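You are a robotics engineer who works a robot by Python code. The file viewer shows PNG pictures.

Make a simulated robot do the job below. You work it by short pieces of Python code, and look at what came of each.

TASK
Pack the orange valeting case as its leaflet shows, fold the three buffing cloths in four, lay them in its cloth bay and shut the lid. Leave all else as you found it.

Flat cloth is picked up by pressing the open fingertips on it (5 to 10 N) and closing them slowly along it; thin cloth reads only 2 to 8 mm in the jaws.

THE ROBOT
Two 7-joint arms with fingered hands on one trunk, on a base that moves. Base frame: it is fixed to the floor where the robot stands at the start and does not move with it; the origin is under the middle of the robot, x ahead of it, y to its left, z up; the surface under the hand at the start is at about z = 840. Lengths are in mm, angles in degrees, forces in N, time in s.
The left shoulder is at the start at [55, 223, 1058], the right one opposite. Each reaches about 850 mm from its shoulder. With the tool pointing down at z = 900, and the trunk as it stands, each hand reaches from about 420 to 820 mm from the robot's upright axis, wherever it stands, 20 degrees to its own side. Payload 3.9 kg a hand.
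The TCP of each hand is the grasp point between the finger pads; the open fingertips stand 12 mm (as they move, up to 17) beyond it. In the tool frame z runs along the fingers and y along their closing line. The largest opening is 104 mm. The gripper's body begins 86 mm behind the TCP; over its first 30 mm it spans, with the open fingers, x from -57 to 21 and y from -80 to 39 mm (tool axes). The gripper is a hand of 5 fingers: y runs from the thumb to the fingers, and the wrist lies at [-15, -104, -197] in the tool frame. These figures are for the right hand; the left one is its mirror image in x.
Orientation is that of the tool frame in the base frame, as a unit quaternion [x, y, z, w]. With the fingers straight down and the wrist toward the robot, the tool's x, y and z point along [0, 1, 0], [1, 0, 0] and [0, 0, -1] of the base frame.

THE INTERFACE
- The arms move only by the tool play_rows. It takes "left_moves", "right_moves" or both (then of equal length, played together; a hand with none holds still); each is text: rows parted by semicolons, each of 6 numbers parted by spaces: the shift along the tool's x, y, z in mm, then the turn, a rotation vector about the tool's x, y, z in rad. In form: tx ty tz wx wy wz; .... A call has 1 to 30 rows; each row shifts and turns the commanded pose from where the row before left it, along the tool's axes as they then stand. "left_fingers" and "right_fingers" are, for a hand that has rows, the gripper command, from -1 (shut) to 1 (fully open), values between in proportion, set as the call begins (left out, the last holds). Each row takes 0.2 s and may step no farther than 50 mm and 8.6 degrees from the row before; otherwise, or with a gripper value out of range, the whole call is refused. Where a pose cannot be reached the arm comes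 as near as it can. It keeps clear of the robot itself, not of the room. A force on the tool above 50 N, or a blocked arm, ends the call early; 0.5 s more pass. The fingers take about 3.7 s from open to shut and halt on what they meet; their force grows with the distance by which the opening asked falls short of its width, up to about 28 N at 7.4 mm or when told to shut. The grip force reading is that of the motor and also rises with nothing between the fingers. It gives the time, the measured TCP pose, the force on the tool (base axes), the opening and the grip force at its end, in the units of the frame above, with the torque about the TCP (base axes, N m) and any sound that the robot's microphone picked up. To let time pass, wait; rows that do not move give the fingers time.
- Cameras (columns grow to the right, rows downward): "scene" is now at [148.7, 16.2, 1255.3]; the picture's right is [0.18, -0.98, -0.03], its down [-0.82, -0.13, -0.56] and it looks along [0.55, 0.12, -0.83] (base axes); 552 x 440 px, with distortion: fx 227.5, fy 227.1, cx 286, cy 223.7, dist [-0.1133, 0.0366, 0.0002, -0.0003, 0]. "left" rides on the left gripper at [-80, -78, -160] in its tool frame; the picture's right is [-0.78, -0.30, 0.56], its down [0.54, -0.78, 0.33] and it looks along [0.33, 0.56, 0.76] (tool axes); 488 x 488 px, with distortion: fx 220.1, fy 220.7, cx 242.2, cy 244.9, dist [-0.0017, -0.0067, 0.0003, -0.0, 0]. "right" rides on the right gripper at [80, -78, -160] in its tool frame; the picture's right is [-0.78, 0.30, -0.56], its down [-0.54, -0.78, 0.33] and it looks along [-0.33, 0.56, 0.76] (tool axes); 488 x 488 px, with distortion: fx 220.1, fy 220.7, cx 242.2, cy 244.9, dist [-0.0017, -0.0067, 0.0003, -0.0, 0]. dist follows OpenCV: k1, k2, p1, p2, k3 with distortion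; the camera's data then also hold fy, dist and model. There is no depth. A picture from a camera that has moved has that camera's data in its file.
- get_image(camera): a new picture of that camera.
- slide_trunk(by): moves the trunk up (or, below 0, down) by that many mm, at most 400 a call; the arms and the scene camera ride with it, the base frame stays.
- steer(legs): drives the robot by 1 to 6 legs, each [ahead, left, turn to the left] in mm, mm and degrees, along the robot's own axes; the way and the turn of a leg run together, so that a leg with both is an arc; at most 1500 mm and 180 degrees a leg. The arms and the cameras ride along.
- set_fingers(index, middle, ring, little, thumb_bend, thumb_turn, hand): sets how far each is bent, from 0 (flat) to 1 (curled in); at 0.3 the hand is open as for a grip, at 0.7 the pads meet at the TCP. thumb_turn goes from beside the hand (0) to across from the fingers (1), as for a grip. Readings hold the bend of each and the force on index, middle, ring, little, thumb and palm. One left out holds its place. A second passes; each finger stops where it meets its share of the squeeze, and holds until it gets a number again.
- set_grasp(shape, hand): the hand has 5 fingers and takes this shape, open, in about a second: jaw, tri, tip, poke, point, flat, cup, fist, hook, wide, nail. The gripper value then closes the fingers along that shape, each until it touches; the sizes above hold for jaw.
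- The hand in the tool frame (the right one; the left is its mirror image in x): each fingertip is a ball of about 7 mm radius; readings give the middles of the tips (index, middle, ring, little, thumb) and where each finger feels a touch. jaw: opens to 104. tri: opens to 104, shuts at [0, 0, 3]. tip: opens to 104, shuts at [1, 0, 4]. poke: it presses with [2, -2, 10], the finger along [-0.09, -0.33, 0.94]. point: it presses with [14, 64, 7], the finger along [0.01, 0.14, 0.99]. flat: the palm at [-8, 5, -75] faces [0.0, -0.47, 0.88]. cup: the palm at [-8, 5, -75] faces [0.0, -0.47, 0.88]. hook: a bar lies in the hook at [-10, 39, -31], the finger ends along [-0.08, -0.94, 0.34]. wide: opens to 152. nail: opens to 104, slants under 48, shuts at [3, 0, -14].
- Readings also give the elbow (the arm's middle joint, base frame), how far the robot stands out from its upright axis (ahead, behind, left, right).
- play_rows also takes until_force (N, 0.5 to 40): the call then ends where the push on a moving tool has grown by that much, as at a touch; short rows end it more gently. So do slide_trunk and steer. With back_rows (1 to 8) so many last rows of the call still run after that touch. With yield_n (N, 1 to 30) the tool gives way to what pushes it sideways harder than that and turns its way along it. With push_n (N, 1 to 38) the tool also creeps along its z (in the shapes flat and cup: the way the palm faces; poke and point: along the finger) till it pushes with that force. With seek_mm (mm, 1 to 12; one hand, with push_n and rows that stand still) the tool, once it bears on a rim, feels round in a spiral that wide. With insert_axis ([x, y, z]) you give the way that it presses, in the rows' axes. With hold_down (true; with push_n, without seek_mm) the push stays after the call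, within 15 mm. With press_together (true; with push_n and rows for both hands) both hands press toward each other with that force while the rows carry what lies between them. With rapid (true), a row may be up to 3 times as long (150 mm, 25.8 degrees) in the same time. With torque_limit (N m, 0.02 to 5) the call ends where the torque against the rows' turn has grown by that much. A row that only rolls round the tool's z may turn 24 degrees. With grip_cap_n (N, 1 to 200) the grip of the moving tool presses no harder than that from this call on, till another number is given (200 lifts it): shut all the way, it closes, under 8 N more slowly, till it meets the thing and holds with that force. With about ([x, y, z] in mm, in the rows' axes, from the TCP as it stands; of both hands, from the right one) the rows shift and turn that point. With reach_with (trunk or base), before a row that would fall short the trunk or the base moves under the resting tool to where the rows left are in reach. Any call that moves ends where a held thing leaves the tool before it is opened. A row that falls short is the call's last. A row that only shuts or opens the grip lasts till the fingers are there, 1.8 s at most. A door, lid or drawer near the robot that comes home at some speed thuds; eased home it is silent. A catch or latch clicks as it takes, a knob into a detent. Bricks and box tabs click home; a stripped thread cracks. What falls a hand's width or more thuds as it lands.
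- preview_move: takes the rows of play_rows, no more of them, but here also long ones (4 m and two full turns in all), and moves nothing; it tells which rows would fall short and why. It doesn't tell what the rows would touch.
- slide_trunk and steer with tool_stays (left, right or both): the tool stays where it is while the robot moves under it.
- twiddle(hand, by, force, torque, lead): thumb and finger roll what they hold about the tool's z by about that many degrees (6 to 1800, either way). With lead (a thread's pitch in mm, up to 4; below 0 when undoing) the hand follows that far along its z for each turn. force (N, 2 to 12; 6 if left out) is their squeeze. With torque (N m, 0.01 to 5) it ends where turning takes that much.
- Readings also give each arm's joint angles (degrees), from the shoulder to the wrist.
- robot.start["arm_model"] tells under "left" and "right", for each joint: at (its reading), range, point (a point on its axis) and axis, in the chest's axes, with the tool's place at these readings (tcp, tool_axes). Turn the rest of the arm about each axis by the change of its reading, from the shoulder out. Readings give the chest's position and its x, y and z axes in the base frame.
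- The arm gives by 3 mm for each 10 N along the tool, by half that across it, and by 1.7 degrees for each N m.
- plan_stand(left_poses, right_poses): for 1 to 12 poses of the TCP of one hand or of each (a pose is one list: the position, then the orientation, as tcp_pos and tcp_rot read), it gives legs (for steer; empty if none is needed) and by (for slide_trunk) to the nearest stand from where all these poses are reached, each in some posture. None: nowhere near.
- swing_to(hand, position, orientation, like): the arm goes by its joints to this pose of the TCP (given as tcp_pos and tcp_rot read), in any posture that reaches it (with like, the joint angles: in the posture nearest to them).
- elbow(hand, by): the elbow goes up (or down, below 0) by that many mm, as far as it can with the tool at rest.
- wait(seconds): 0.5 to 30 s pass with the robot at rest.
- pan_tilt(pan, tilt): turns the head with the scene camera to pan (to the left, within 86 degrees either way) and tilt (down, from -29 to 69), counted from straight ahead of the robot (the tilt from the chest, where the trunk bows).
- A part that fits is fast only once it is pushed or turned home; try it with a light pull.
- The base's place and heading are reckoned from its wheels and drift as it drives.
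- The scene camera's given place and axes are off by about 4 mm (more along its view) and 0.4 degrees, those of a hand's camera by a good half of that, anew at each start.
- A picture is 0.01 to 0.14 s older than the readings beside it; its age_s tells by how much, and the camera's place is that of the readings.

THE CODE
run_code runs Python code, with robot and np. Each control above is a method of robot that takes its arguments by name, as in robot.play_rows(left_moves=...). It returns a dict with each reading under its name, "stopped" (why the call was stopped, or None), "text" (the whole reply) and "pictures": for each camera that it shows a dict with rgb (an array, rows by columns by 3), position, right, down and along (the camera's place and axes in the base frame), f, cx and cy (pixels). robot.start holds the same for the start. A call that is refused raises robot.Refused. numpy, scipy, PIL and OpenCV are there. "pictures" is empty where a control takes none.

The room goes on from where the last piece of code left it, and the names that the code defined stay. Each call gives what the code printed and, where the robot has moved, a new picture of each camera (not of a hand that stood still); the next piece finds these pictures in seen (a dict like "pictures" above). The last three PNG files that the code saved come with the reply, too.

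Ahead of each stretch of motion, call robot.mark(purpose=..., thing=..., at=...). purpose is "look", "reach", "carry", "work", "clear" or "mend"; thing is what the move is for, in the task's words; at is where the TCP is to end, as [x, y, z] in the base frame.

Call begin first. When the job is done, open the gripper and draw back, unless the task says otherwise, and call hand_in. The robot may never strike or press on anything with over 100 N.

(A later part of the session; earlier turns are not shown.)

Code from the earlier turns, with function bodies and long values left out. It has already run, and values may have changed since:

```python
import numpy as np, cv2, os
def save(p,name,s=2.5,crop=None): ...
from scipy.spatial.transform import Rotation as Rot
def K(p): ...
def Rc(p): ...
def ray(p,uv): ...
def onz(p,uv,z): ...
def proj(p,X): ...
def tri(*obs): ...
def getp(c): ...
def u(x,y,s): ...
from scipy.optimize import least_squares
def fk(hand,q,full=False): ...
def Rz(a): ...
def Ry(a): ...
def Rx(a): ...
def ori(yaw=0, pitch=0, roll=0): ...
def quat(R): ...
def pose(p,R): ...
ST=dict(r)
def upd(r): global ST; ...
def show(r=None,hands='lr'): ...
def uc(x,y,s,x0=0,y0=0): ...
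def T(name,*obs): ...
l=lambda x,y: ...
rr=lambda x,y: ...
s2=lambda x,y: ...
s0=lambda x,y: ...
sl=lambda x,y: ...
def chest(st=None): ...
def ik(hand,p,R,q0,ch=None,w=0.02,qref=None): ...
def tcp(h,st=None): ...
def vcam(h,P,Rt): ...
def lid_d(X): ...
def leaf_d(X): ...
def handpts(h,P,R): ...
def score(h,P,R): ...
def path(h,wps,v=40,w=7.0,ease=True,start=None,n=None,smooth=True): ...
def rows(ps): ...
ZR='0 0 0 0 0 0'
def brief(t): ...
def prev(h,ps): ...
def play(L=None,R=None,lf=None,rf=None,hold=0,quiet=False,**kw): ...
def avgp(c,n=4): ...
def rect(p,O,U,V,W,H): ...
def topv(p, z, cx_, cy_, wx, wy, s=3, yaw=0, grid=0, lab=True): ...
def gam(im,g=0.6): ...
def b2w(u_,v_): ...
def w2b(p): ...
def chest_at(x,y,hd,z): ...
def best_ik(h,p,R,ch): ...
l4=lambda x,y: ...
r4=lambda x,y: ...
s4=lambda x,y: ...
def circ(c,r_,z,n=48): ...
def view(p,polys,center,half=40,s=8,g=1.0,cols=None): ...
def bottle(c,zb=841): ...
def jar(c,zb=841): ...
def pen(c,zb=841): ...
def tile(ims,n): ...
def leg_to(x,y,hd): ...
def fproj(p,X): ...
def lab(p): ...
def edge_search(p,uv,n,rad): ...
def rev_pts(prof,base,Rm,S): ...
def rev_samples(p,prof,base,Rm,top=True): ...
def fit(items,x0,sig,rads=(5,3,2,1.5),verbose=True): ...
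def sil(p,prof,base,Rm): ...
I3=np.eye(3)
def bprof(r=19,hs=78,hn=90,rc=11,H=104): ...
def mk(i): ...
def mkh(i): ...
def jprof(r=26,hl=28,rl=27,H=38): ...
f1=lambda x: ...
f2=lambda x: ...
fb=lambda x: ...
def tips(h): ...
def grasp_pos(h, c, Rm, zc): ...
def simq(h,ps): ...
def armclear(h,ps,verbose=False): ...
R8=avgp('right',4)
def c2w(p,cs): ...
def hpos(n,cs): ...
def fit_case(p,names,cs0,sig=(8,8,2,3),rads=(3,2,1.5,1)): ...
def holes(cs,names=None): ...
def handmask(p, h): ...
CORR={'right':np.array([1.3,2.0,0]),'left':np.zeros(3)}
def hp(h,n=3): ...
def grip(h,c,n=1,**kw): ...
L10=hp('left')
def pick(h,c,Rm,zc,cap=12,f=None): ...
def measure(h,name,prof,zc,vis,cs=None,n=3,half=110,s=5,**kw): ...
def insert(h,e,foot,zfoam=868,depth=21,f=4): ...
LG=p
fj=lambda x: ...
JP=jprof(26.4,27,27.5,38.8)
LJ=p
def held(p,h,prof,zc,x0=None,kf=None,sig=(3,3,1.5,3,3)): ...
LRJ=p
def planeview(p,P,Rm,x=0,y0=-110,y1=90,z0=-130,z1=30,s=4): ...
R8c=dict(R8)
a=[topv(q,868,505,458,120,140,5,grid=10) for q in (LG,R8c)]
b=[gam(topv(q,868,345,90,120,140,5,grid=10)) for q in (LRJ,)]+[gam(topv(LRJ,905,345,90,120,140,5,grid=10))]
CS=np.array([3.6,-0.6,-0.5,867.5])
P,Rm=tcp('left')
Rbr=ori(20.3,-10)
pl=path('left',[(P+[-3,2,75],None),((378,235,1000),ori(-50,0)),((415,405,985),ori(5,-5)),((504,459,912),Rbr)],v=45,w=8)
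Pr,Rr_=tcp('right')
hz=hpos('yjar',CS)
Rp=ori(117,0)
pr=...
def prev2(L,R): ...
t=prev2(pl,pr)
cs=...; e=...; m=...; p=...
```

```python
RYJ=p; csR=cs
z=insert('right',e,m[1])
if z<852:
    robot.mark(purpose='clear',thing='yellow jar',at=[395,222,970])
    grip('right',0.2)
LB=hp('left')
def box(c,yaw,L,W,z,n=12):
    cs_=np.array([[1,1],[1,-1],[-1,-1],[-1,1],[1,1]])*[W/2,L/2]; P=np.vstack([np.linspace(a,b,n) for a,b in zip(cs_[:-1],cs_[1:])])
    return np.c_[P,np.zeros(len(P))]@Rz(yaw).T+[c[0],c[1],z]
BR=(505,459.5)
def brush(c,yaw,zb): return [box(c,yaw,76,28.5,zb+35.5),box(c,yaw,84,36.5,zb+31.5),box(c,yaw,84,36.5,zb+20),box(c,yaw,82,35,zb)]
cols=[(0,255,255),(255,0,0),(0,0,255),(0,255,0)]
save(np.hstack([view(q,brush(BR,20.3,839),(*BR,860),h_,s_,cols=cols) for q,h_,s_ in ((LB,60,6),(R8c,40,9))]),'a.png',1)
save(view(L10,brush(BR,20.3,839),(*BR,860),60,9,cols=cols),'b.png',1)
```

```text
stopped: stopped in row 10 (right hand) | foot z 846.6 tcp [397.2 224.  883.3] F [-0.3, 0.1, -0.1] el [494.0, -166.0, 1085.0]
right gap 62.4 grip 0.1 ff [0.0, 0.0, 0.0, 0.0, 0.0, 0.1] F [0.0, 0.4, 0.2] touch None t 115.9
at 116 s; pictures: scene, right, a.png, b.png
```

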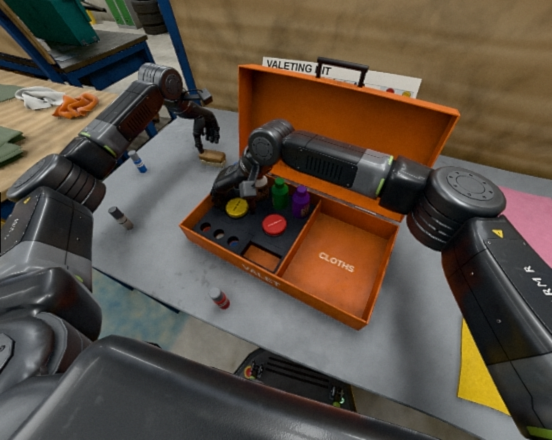

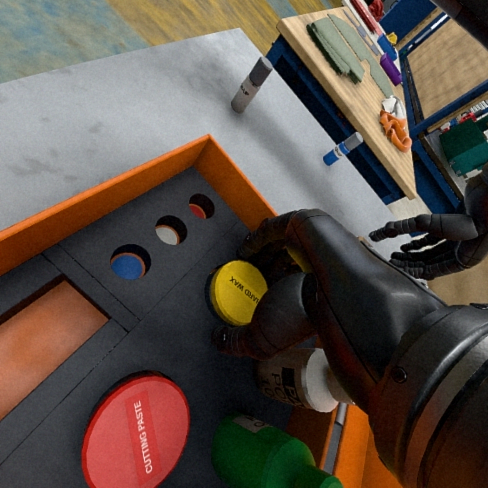

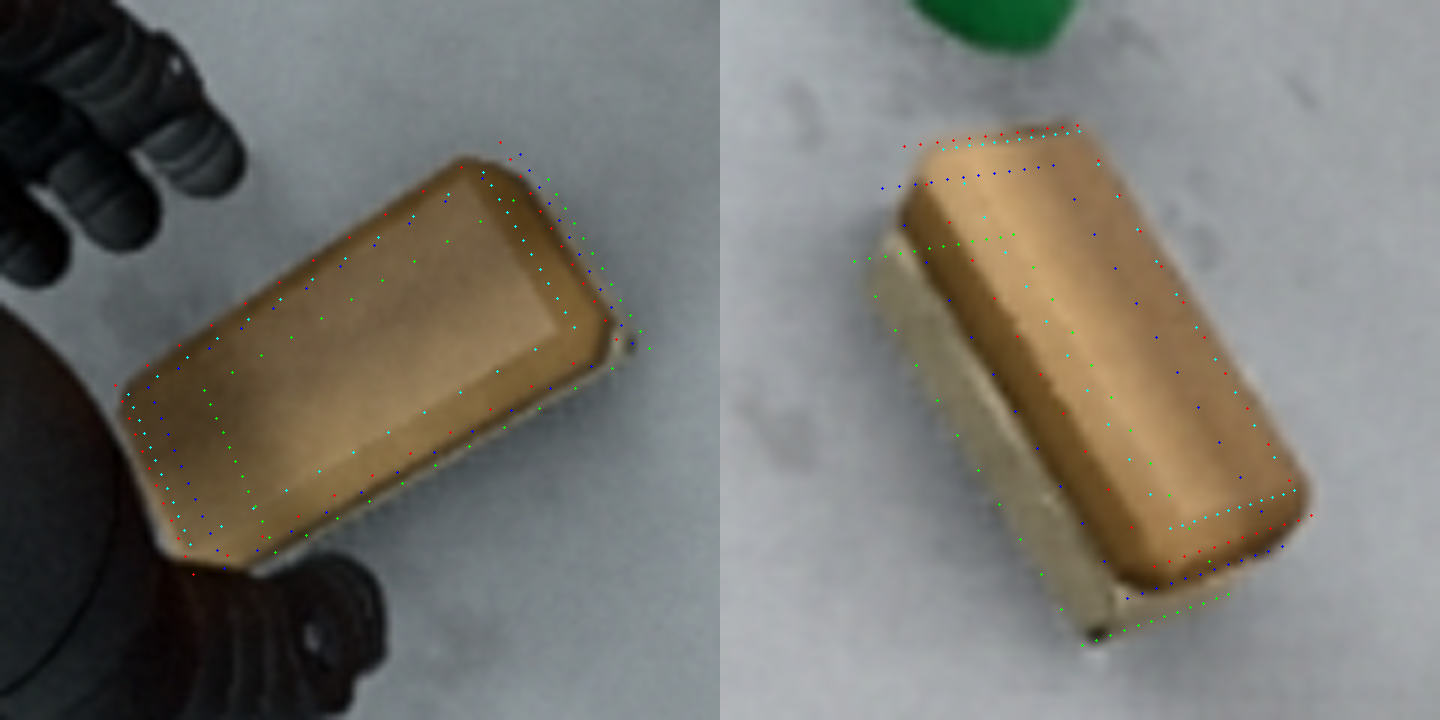

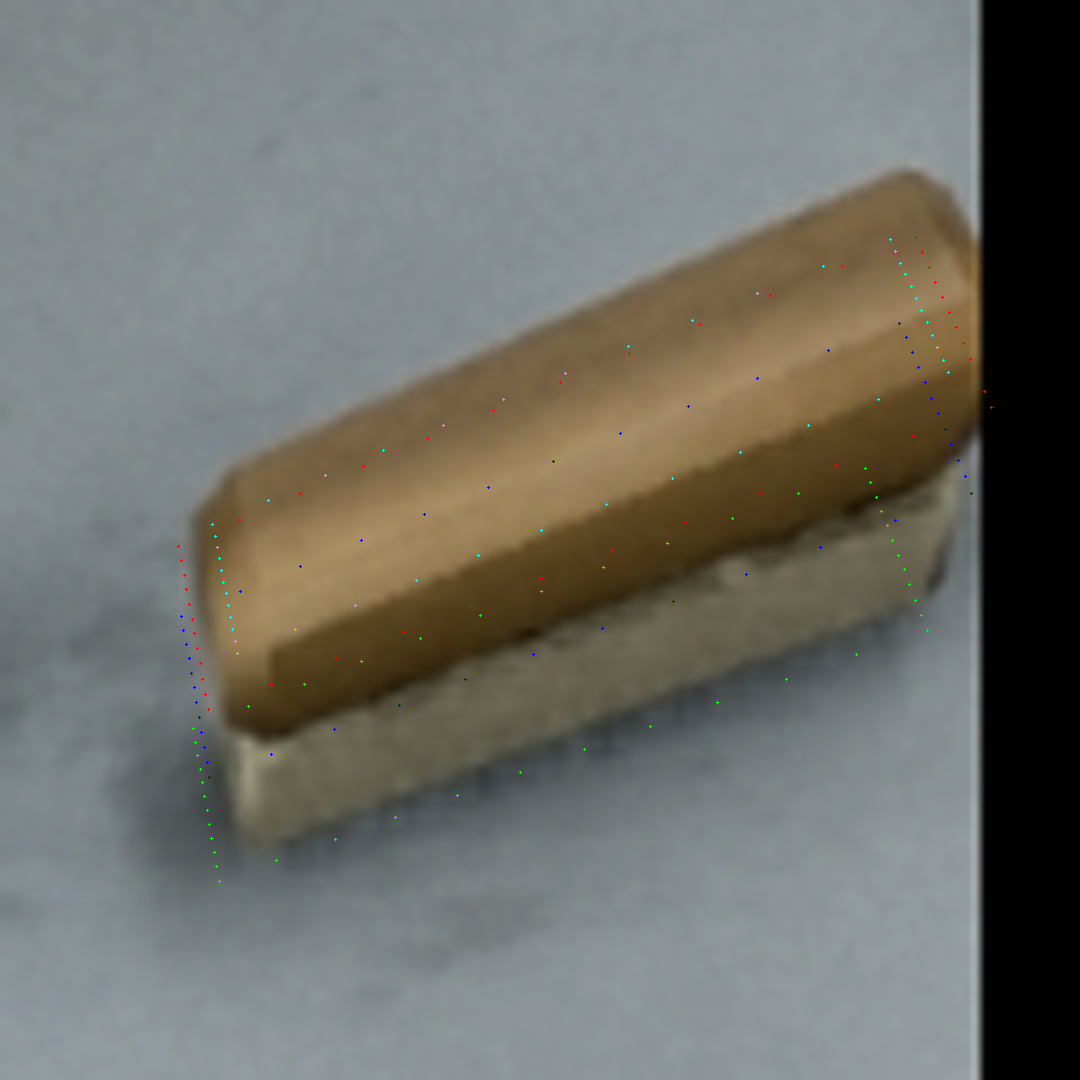

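```python
print(ST['left_bend'],ST['left_finger_gap'],ST['right_bend'],ST['right_finger_gap'])
BR=(505.2,460.2); Rbr=ori(20.3,-9)
gl=np.array([*BR,866.0])-Rbr@np.array([2.,0,3.5]); print(gl)
Pr,_=tcp('right')
pr=path('right',[(Pr+[-3,-2,70],None),((380,150,990),ori(98,0)),((378,66,985),ori(80,0))],v=40)
pl=path('left',[(gl,Rbr)],v=12)
t=prev2(pl,pr); print(t)
robot.mark(purpose='reach',thing='brush',at=[506,459,869])
r=play(L=pl,R=pr)
p=hp('left'); print(tips('left').round(1), gl-tcp('left')[0])
save(view(p,brush(BR,20.3,841)+[tips('left')],(*BR,860),70,6,cols=cols+[(255,255,0)]),'a.png',1)
```

```text
[0.48, 0.48, 0.48, 0.48, 0.48, 1.0] 56.8 [0.46, 0.46, 0.46, 0.46, 0.46, 1.0] 62.4
[506.40738484 458.51417656 869.45690919]
every row is in reach
stopped None clock 118.4 base [112.1, -171.1, 23.9] chest [107.8, -173.3, 1123.4] trunk [-239.0, 152.0]
left [506.8, 458.8, 870.1] [0.569, 0.819, -0.066, -0.043] F [-0.5, 0.1, 0.4] gap 56.8 grip 0.1 ff [0.0, 0.0, 0.1, 0.0, 0.0, 0.0] q [74.6, 50.8, -60.0, 64.5, 69.7, -68.8, 6.2] el [146.0, 352.0, 1054.0]
right [378.1, 65.4, 984.8] [0.087, 0.996, 0.003, 0.0] F [-0.4, 0.1, -0.2] gap 62.4 grip 0.0 ff [0.0, 0.0, 0.0, 0.1, 0.0, 0.2] q [110.9, 14.4, -92.2, 119.2, 73.4, -60.8, 57.5] el [542.0, -294.0, 1209.0]
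  > left joints allow a turn about the tool's z of: [40.0, -100.0]
  > right joints allow a turn about the tool's z of: [130.0, -180.0]
[[540.6 464.9 860.5]
 [536.7 481.3 859.8]
 [531.4 496.6 864.1]
 [528.6 511.9 875.9]
 [472.4 445.7 873.7]] [-0.39261516 -0.28582344 -0.64309081]
at 118 s; pictures: scene, right, left, a.png
```

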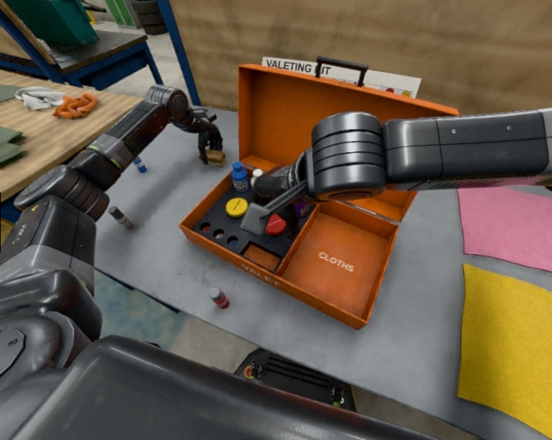

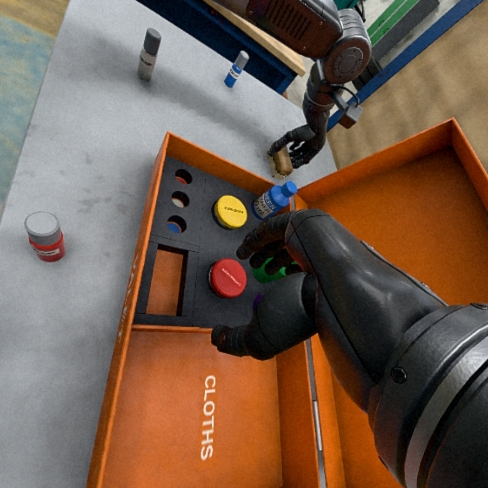

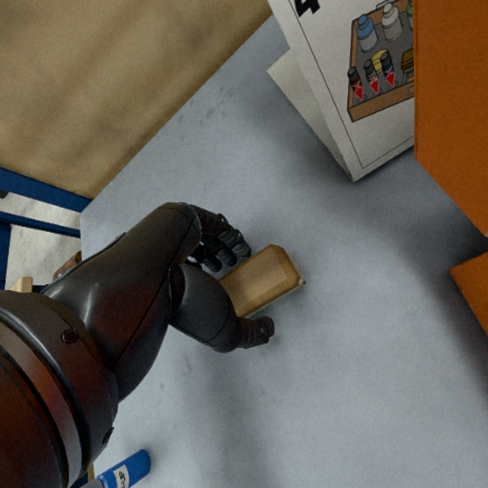

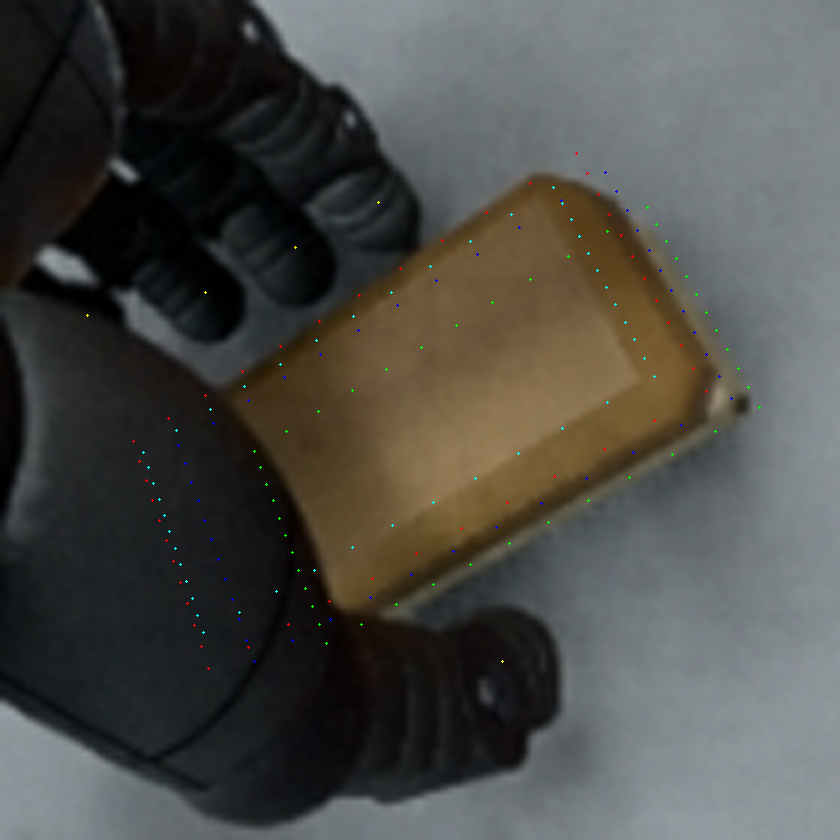

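```python
P,Rm=tcp('left')
r=play(L=path('left',[(P+[-0.5,0.3,-2.3],None)],n=1),quiet=True)
r=upd(robot.set_fingers(hand='left',index=0.66,middle=0.66,thumb_bend=0.66,ring=0.52,little=0.52)); show(r,'l'); print(r['left_bend'],r['left_fingertips'])
p=hp('left'); q=hp('right',5); P,Rm=tcp('left')
save(np.hstack([view(p,brush(BR,20.3,841)+[tips('left')],(*BR,860),64,5,cols=cols+[(255,255,0)]),planeview(q,P,Rm,z0=-120,z1=40)]),'a.png',1)
```

```text
stopped None clock 120.2 base [112.1, -171.1, 23.9] chest [107.2, -173.6, 1123.4] trunk [-239.0, 152.0]
left [505.5, 458.8, 868.8] [0.569, 0.819, -0.064, -0.042] F [-1.9, -0.2, 2.8] gap 34.9 grip 7.6 ff [3.1, 3.5, 0.4, 0.1, 8.6, 0.0] q [74.3, 50.9, -60.0, 64.7, 69.7, -68.5, 6.2] el [145.0, 352.0, 1053.0]
  > left_mean force: [-1.02, 0.08, 1.3]
  > left_touch: [[-8.2, 27.1, 7.8], [10.9, 25.9, 7.1], -, -, [-1.8, -11.8, 2.5]]
  > right_mean force: [-0.18, 0.16, 0.03]
[0.49, 0.5, 0.52, 0.52, 0.64, 1.0] [[-8.1, 32.0, 6.2], [11.1, 30.0, 8.1], [26.4, 31.7, 0.2], [41.4, 32.8, -11.8], [-2.3, -17.2, 4.0]]
at 120 s; pictures: scene, left, a.png
```

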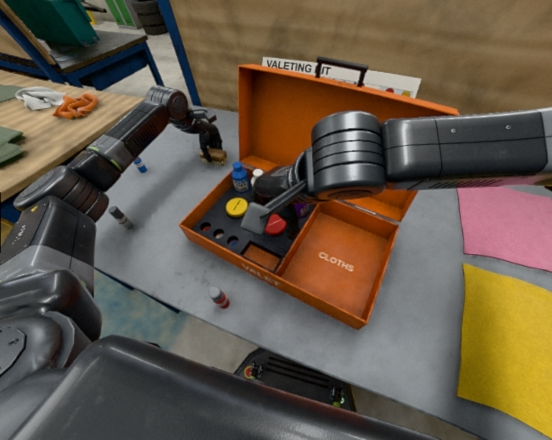

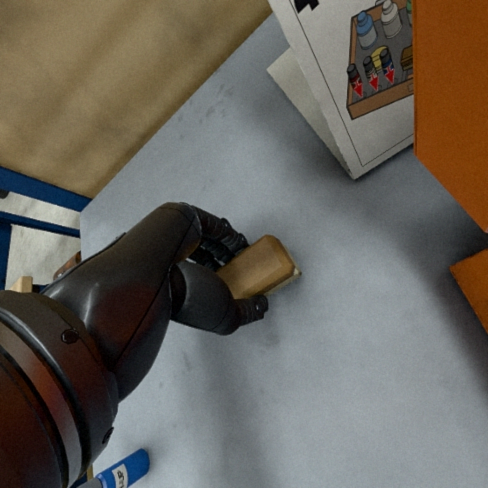

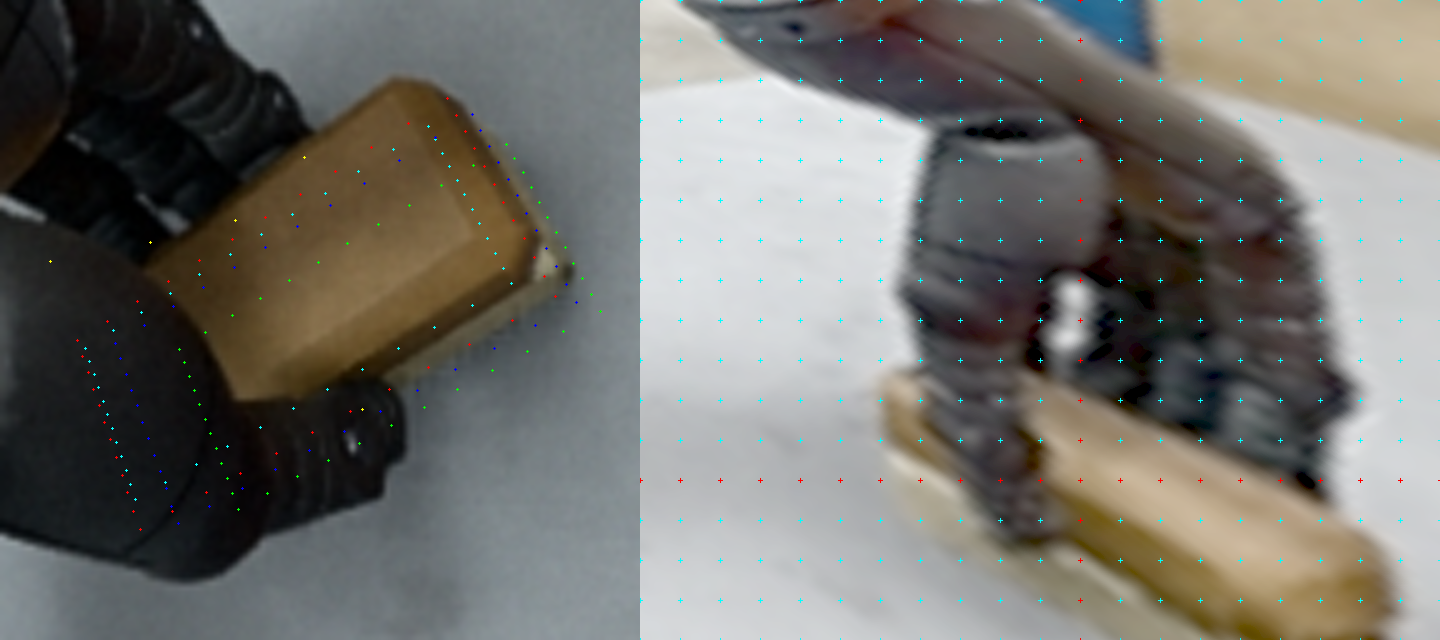

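```python
save(view(p,[],(*BR,860),50,12,g=0.6),'a.png',1); save(view(q,[],(*BR,880),30,16,g=0.8),'b.png',1)
print(np.floor(proj(p,(*BR,860))[0]-50),np.floor(proj(q,(*BR,880))[0]-30))
save(view(LB,[],(*BR,860),50,12,g=0.6),'c.png',1); print(np.floor(proj(LB,(*BR,860))[0]-50))
```

```text
[201. 233.] [256. 123.]
[219. 234.]
at 120 s; pictures: a.png, b.png, c.png
```

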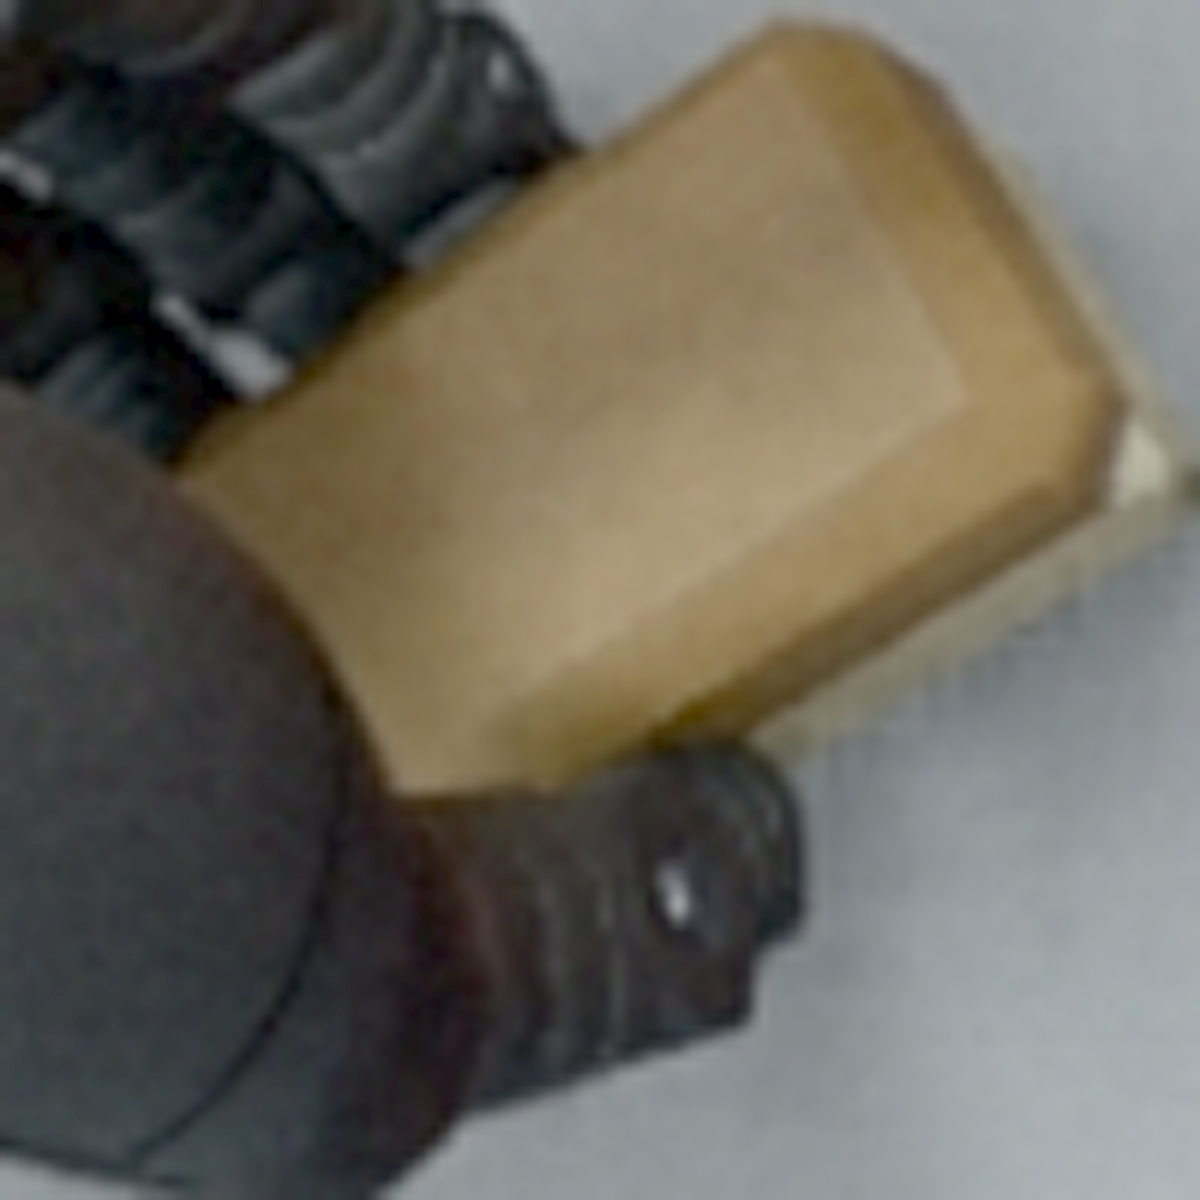

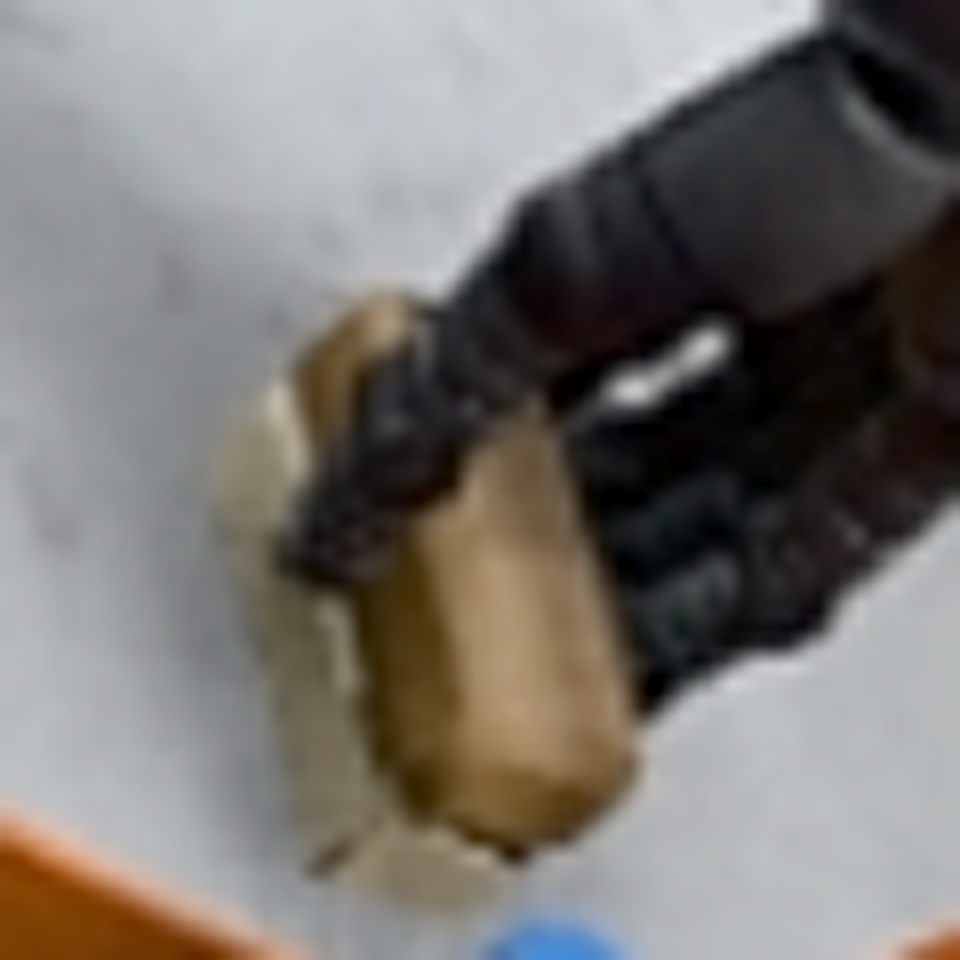

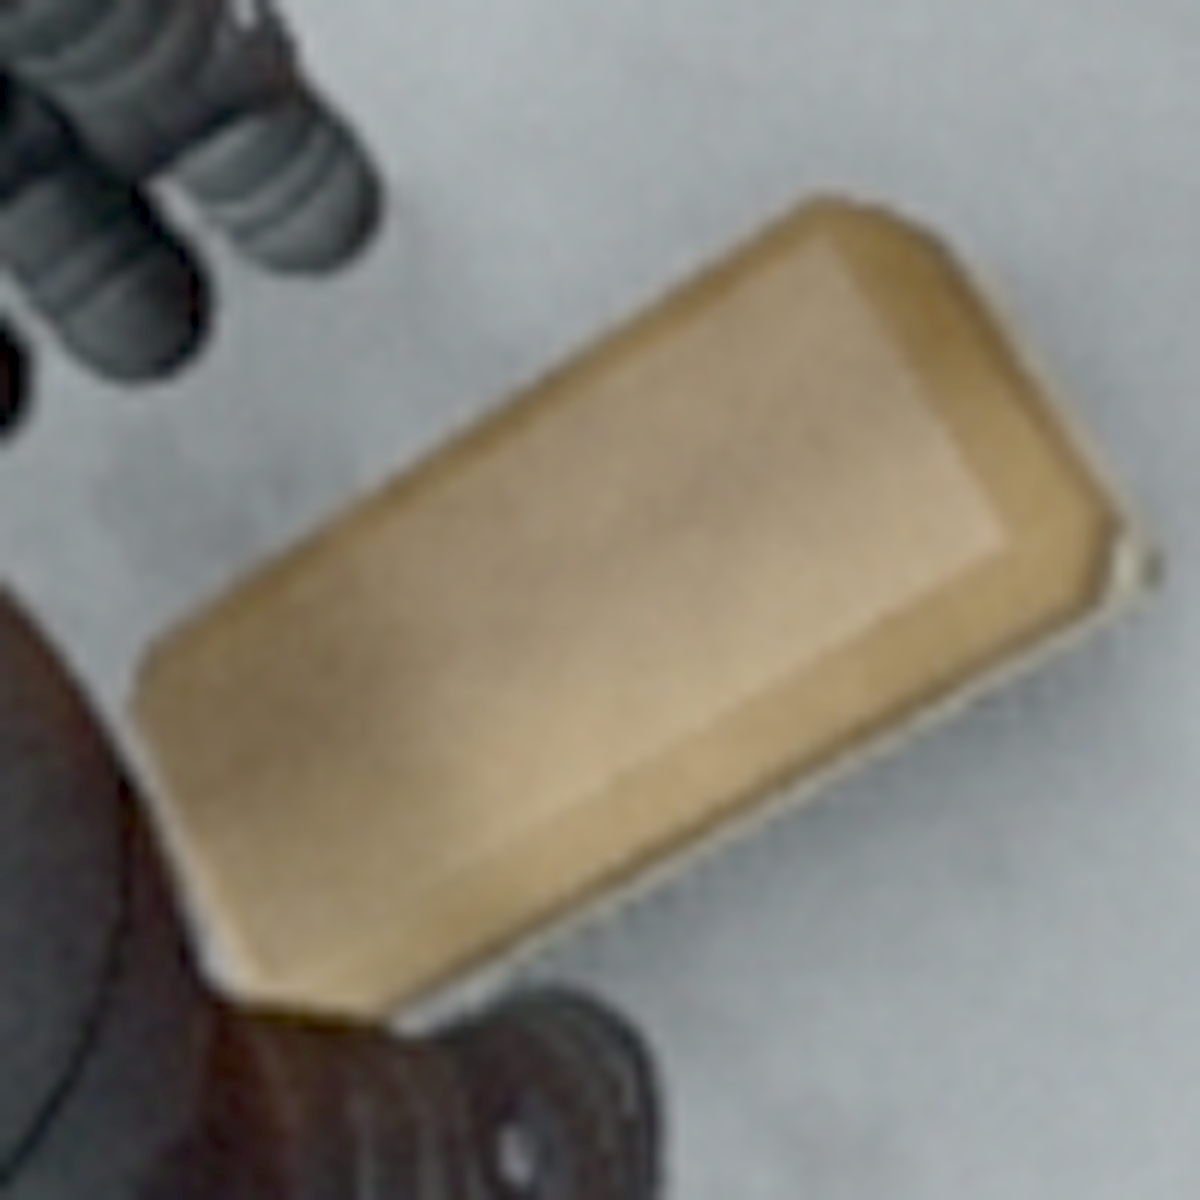

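```python
cT=lambda x,y:uc(x,y,12,219,234)
ZB=876.5
A=[onz(LB,cT(1010,540),ZB),onz(LB,cT(825,228),ZB),onz(LB,cT(1155,565),839.5),onz(LB,cT(1075,600),ZB-5),onz(LB,cT(255,985),ZB)]
loc=[(Rz(-20.3)@(a-[*BR,839])).round(1) for a in A]; print(loc)
obs=[uc(970,400,12,201,233),uc(775,50,12,201,233),uc(1192,475,12,201,233),uc(1045,480,12,201,233)]
def bpose(x): return np.array([*BR,839])+x[:3],Rz(20.3)@Rot.from_rotvec(np.radians(x[3:])).as_matrix()
def resb(x):
    t,Rr=bpose(x); r_=[(fproj(p,Rr@l_+t)[0]-o) for l_,o in zip(loc[:4],obs)]
    e1=(Rr@[17,35,0]+t)[2]-839; e2=(Rr@[17,-35,0]+t)[2]-839
    uv=fproj(p,np.array([Rr@l_+t for l_ in (loc[0],loc[4])])); d=uv[1]-uv[0]; n=np.array([d[1],-d[0]])/np.linalg.norm(d)
    o=np.array(uc(560,672,12,201,233))
    qq=fproj(q,Rr@loc[2]+t)[0]-uc(320,868,16,256,123)
    return np.r_[np.concatenate(r_),e1,e2,(o-uv[0])@n,qq*0.3]
s=least_squares(resb,np.zeros(6)); print(s.x.round(1),s.fun.round(1))
tB,RB=bpose(s.x); P,Rm=tcp('left'); BIN=(Rm.T@(tB-P),Rm.T@RB); print(BIN[0].round(1),tB-P)
```

```text
[array([-14.2, -36.8,  37.5]), array([ 14.4, -36.4,  37.5]), array([-15.7, -39.4,   0.5]), array([-19.7, -37.8,  32.5]), array([-15.5,  38.5,  37.5])]
[ 6.2  2.8  0.4 -0.2  1.6  1.2] [-0.   0.2 -0.2 -0.  -0.2  0.2  0.5 -0.1 -0.1  0.1  0.2  0.1 -0.3]
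[ 2.  11.4 27.9] [  5.89842301   4.24676087 -29.35896536]
at 120 s; pictures: none, as the robot has not moved
```

```python
robot.mark(purpose='carry',thing='brush',at=[376,520,975])
P,Rm=tcp('left')
r=play(L=path('left',[(P+[0,0,30],None),(P+[-10,0,105],None)],v=35))
if r['left_grip_force']>4 and r['left_finger_gap']>28:
    lg=leg_to(-60,-130,20); print(lg)
    r=upd(robot.steer(legs=[lg])); show(r)
    R11=hp('right'); L11=hp('left'); S11=avgp('scene',3)
```

```text
stopped None clock 121.8 base [112.2, -171.1, 23.9] chest [107.7, -173.1, 1123.4] trunk [-239.0, 152.0]
left [496.4, 458.7, 972.4] [0.569, 0.819, -0.066, -0.043] F [-0.7, 0.3, -0.5] gap 34.7 grip 8.9 ff [3.4, 4.7, 0.8, 0.1, 8.9, 0.0] q [84.1, 51.7, -56.8, 66.3, 70.3, -81.4, 6.0] el [148.0, 357.0, 1091.0]
  > left_touch: [[-7.8, 26.8, 7.2], [11.2, 26.8, 7.0], [26.7, 25.2, 1.7], -, [-1.8, -11.7, 4.4]]
  > left joints allow a turn about the tool's z of: [50.0, -110.0]
[-144.4, 102.5, -3.9]
stopped None clock 124.0 base [-60.2, -129.1, 20.4] chest [-62.0, -128.7, 1123.3] trunk [-239.0, 153.0]
left [368.5, 475.5, 972.6] [0.596, 0.799, -0.063, -0.047] F [-0.6, 0.3, -0.5] gap 34.7 grip 9.2 ff [3.4, 4.7, 0.7, 0.0, 8.9, 0.0] q [84.1, 51.6, -56.9, 66.4, 70.1, -81.5, 6.1] el [14.0, 397.0, 1091.0]
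right [223.9, 91.3, 984.7] [0.119, 0.993, 0.002, 0.0] F [0.1, 0.3, 0.4] gap 62.4 grip 0.2 ff [0.0, 0.1, 0.0, 0.0, 0.1, 0.0] q [110.9, 14.4, -92.2, 119.0, 73.7, -60.8, 57.1] el [363.0, -278.0, 1209.0]
  > left_touch: [[-7.6, 27.4, 6.8], [11.4, 27.5, 6.8], [27.6, 26.4, 1.0], -, [-1.1, -11.2, 4.5]]
at 124 s; pictures: scene, right, left
```

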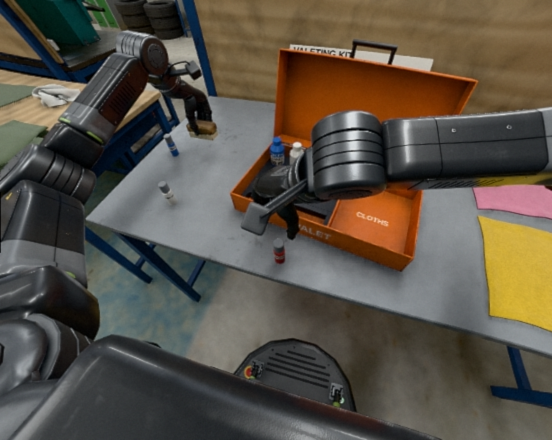

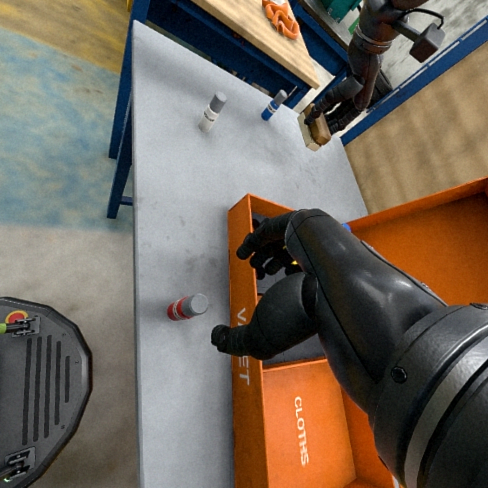

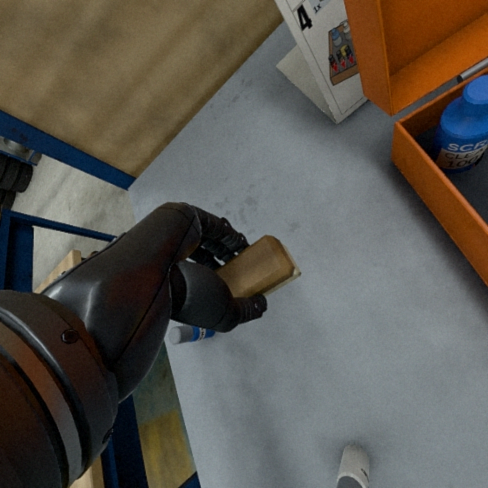

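```python
def pprof(r=12,h1=47,rc=11,H=75): return [(0,r),(h1,r),(h1+1.5,rc),(H,rc)]
f=lambda x:(pprof(*x[5:]),np.array([x[0],x[1],x[4]]),I3); f2=lambda x:(pprof(*x[5:]),np.array([x[2],x[3],x[4]]),I3)
items=[(R8c,f,None),(LG,f,None),(LB,f,None),(LJ,f2,None),(LRJ,f2,None)]
xq=fit(items,[329,626,221,87,839,12,47,11,75],[6,6,6,6,1,1,5,1,5])
PP=pprof(*xq[5:])
fp=lambda x:(PP,np.array(x[:3]),I3)
xrp=fit([(R11,fp,None)],[221,88,839],[8,8,.7],rads=(6,4,3,2,1.5))
save(tile([view(p,[sil(p,*fn(xq))],fn(xq)[1]+[0,0,38],50,4) for p,fn,_ in items]+[view(R11,[sil(R11,*fp(xrp))],xrp+[0,0,38],50,4)],3),'a.png',1)
```

```text
fit [333.7 625.6 216.3  87.2 840.6  12.   46.9  11.3  74. ] n 480 med 0.52
fit [216.7  85.4 844.3] n 99 med 0.15
at 124 s; pictures: a.png
```

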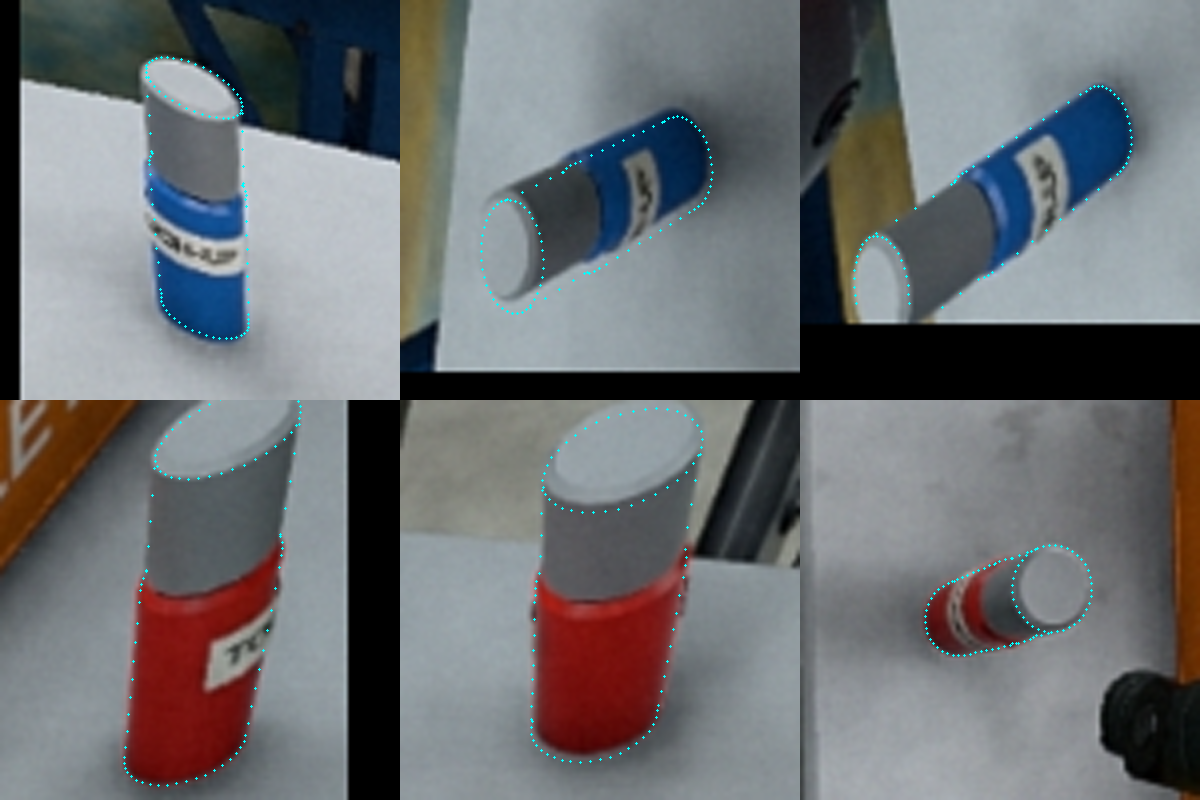

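```python
PP=pprof(12.2,47,11.4,75); Rr1=ori(74,0)
robot.mark(purpose='reach',thing='red pen',at=[218,87,912])
r=play(R=path('right',[((217,87,940),Rr1)],n=4),rf=-0.15)
p=hp('right'); xrp=fit([(p,fp,None)],[218,87,839.5],[5,5,.3]); 
save(view(p,[sil(p,*fp(xrp))],xrp+[0,0,50],50,6),'a.png',1)
```

```text
stopped None clock 125.3 base [-60.2, -129.1, 20.3] chest [-62.2, -128.5, 1123.4] trunk [-239.0, 153.0]
right [216.5, 87.2, 939.9] [0.139, 0.99, -0.001, 0.0] F [0.0, 0.3, 0.2] gap 43.5 grip 0.1 ff [0.0, 0.0, 0.0, 0.0, 0.0, 0.0] q [106.3, 13.1, -96.3, 121.7, 64.2, -61.5, 64.8] el [368.0, -269.0, 1183.1]
  > left_touch: [[-8.9, 26.9, 6.7], [10.4, 26.9, 7.1], [26.8, 25.9, 2.1], -, [-1.2, -11.9, 3.9]]
  > right joints allow a turn about the tool's z of: [120.0, -210.0]
fit [217.9  86.1 839.5] n 98 med 0.18
at 125 s; pictures: scene, right, a.png
```

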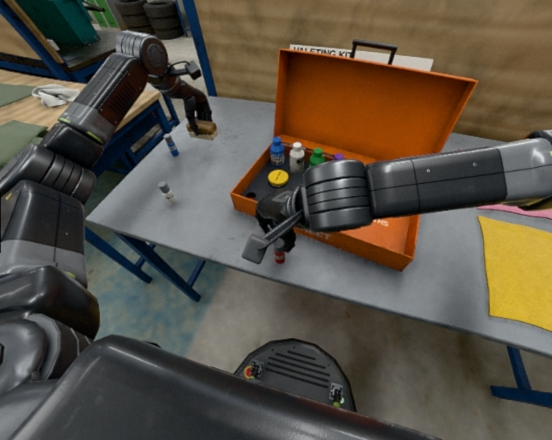

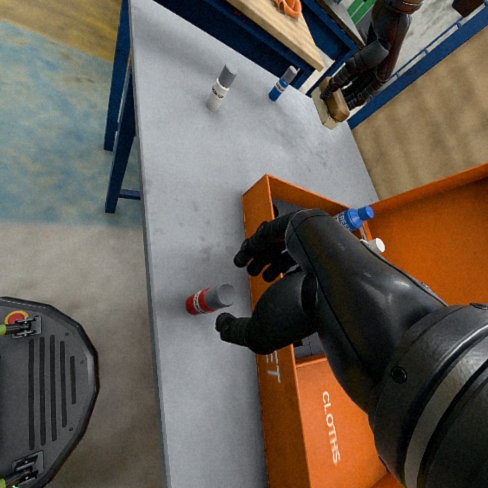

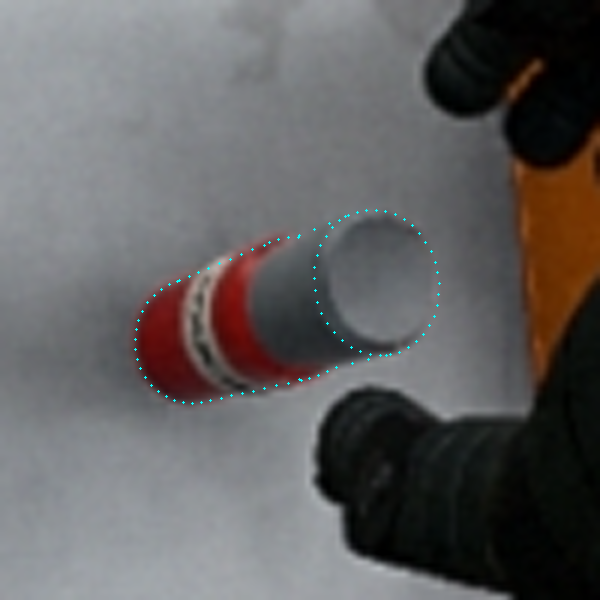

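```python
r=pick('right',xrp[:2],Rr1,907.5,cap=10)
assert r['right_grip_force']>6 and r['right_finger_gap']>10
CS=np.array([0.5,-1.5,-0.3,867.5])
P,Rm=tcp('right'); hz=hpos('rpen',CS); Rp=ori(72,0)
ps=path('right',[(P+[0,3,50],None),((255,160,1000),None),((hz[0]-6,hz[1]-10,990),Rp),((hz[0]-1,hz[1]+1,953),Rp)],v=40)
robot.mark(purpose='carry',thing='red pen',at=[309,253,919])
t=prev('right',ps).split('\n')[0]; print(t); assert t.startswith('every')
r=play(R=ps)
p,cs,x,m,e=measure('right','rpen',PP,68,['wpen','bpen'],half=130,s=4,sig=(3,3,1,3,3))
```

```text
reach err [-0.4  0.2  0. ] 
right [216.2  85.9 911.5] gap 13.8 grip 9.4 ff [5.5, 2.2, 0.1, 0.0, 7.6, 0.0] F [-0.2, 0.3, 0.4] touch [[4.8, 11.5, 3.4], [-8.5, 10.4, 4.1], None, None, [-0.2, -10.2, 2.8]] 
every row is in reach
stopped None clock 131.6 base [-60.2, -129.1, 20.3] chest [-62.1, -127.6, 1123.3] trunk [-239.0, 153.0]
right [309.0, 254.3, 953.4] [0.156, 0.988, 0.004, 0.0] F [0.1, 0.4, 0.1] gap 13.9 grip 9.7 ff [6.4, 2.5, 0.1, 0.1, 8.4, 0.0] q [102.6, -8.1, -94.0, 73.2, 77.8, -55.2, 36.0] el [327.0, -155.0, 1163.0]
  > left_touch: [[-8.0, 27.4, 7.4], [11.6, 27.3, 6.6], [26.9, 25.7, 1.0], -, [-0.9, -11.9, 4.1]]
  > right_touch: [[5.3, 11.2, 4.1], [-8.6, 10.6, 3.5], -, -, [-1.0, -9.7, 3.2]]
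  > right joints allow a turn about the tool's z of: [50.0, -60.0]
fit [  3.6   0.3  -0.3 869.8] n 84 med 0.2
fit [308.9 253.8 951.4  -2.6   1.5] n 67 med 0.18
grip in tool [-0.1 -0.5  2. ] foot [307.1 250.7 883.5]
['wpen', 'bpen'] err [  6.3   3.6 -13.6]
at 132 s; pictures: scene, right, a.png
```

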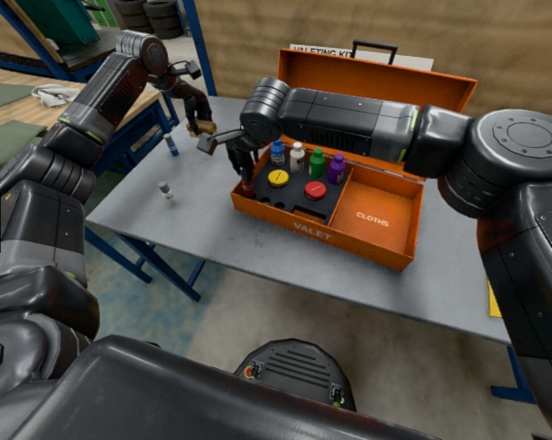

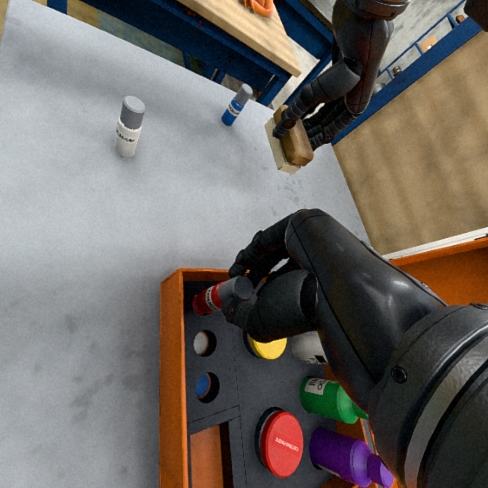

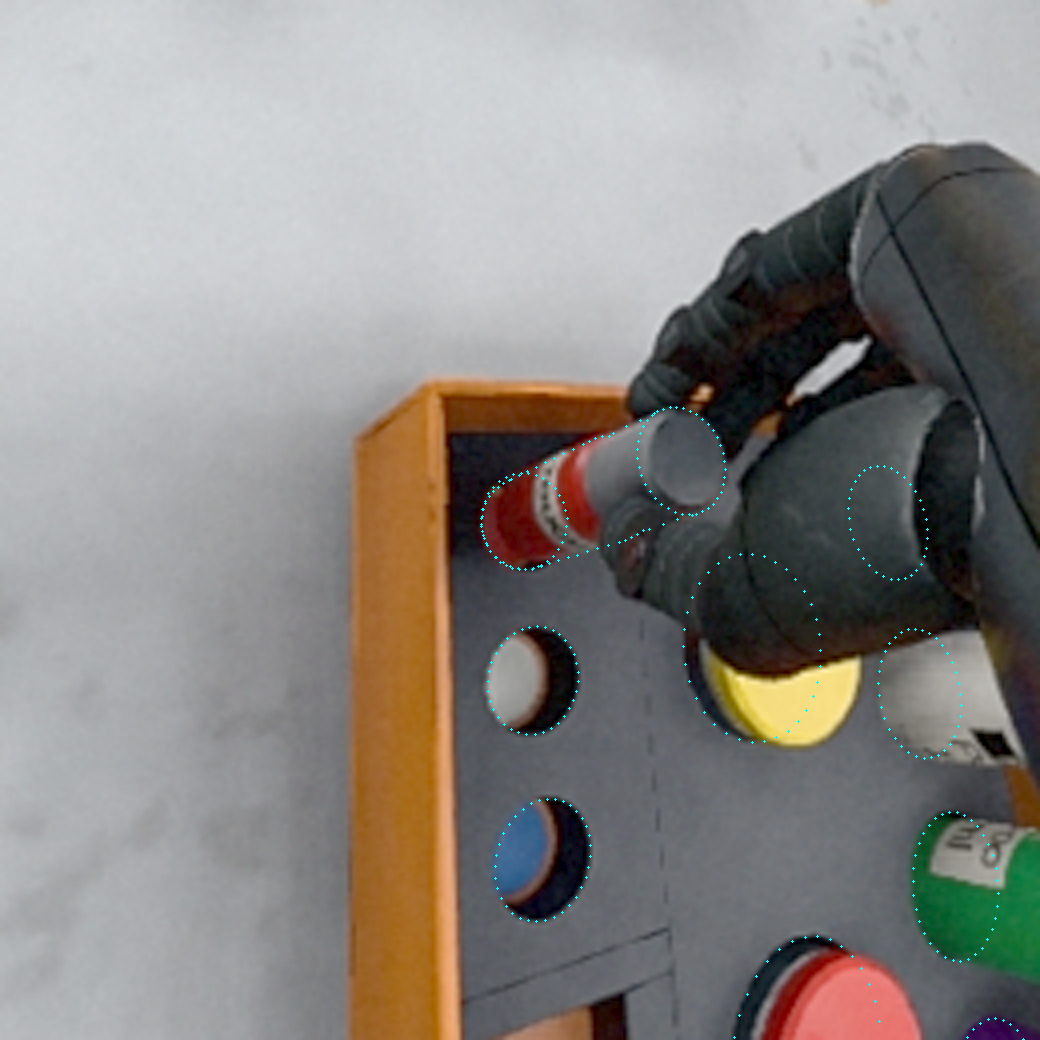

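```python
def align(h,e,m,above=4):
    P,Rm=tcp(h); Rf=m[2].T; foot=m[1]; tgt=foot+e+[0,0,above]
    Pn=tgt+Rf@(P-foot); return play(**{h[0].upper():path(h,[(Pn,Rf@Rm)],n=2,ease=False)},quiet=True)
align('right',e,m)
p,cs,x,m,e=measure('right','rpen',PP,68,['wpen','bpen'],cs=cs,half=60,s=8,sig=(3,3,1,3,3))
```

```text
fit [  3.5   0.4  -0.3 869.8] n 84 med 0.18
fit [313.1 252.8 941.7  -1.    1.5] n 66 med 0.15
grip in tool [ 0.3 -0.9  1.9] foot [311.3 251.7 873.7]
['wpen', 'bpen'] err [ 2.   2.7 -3.9]
at 132 s; pictures: scene, right, a.png
```

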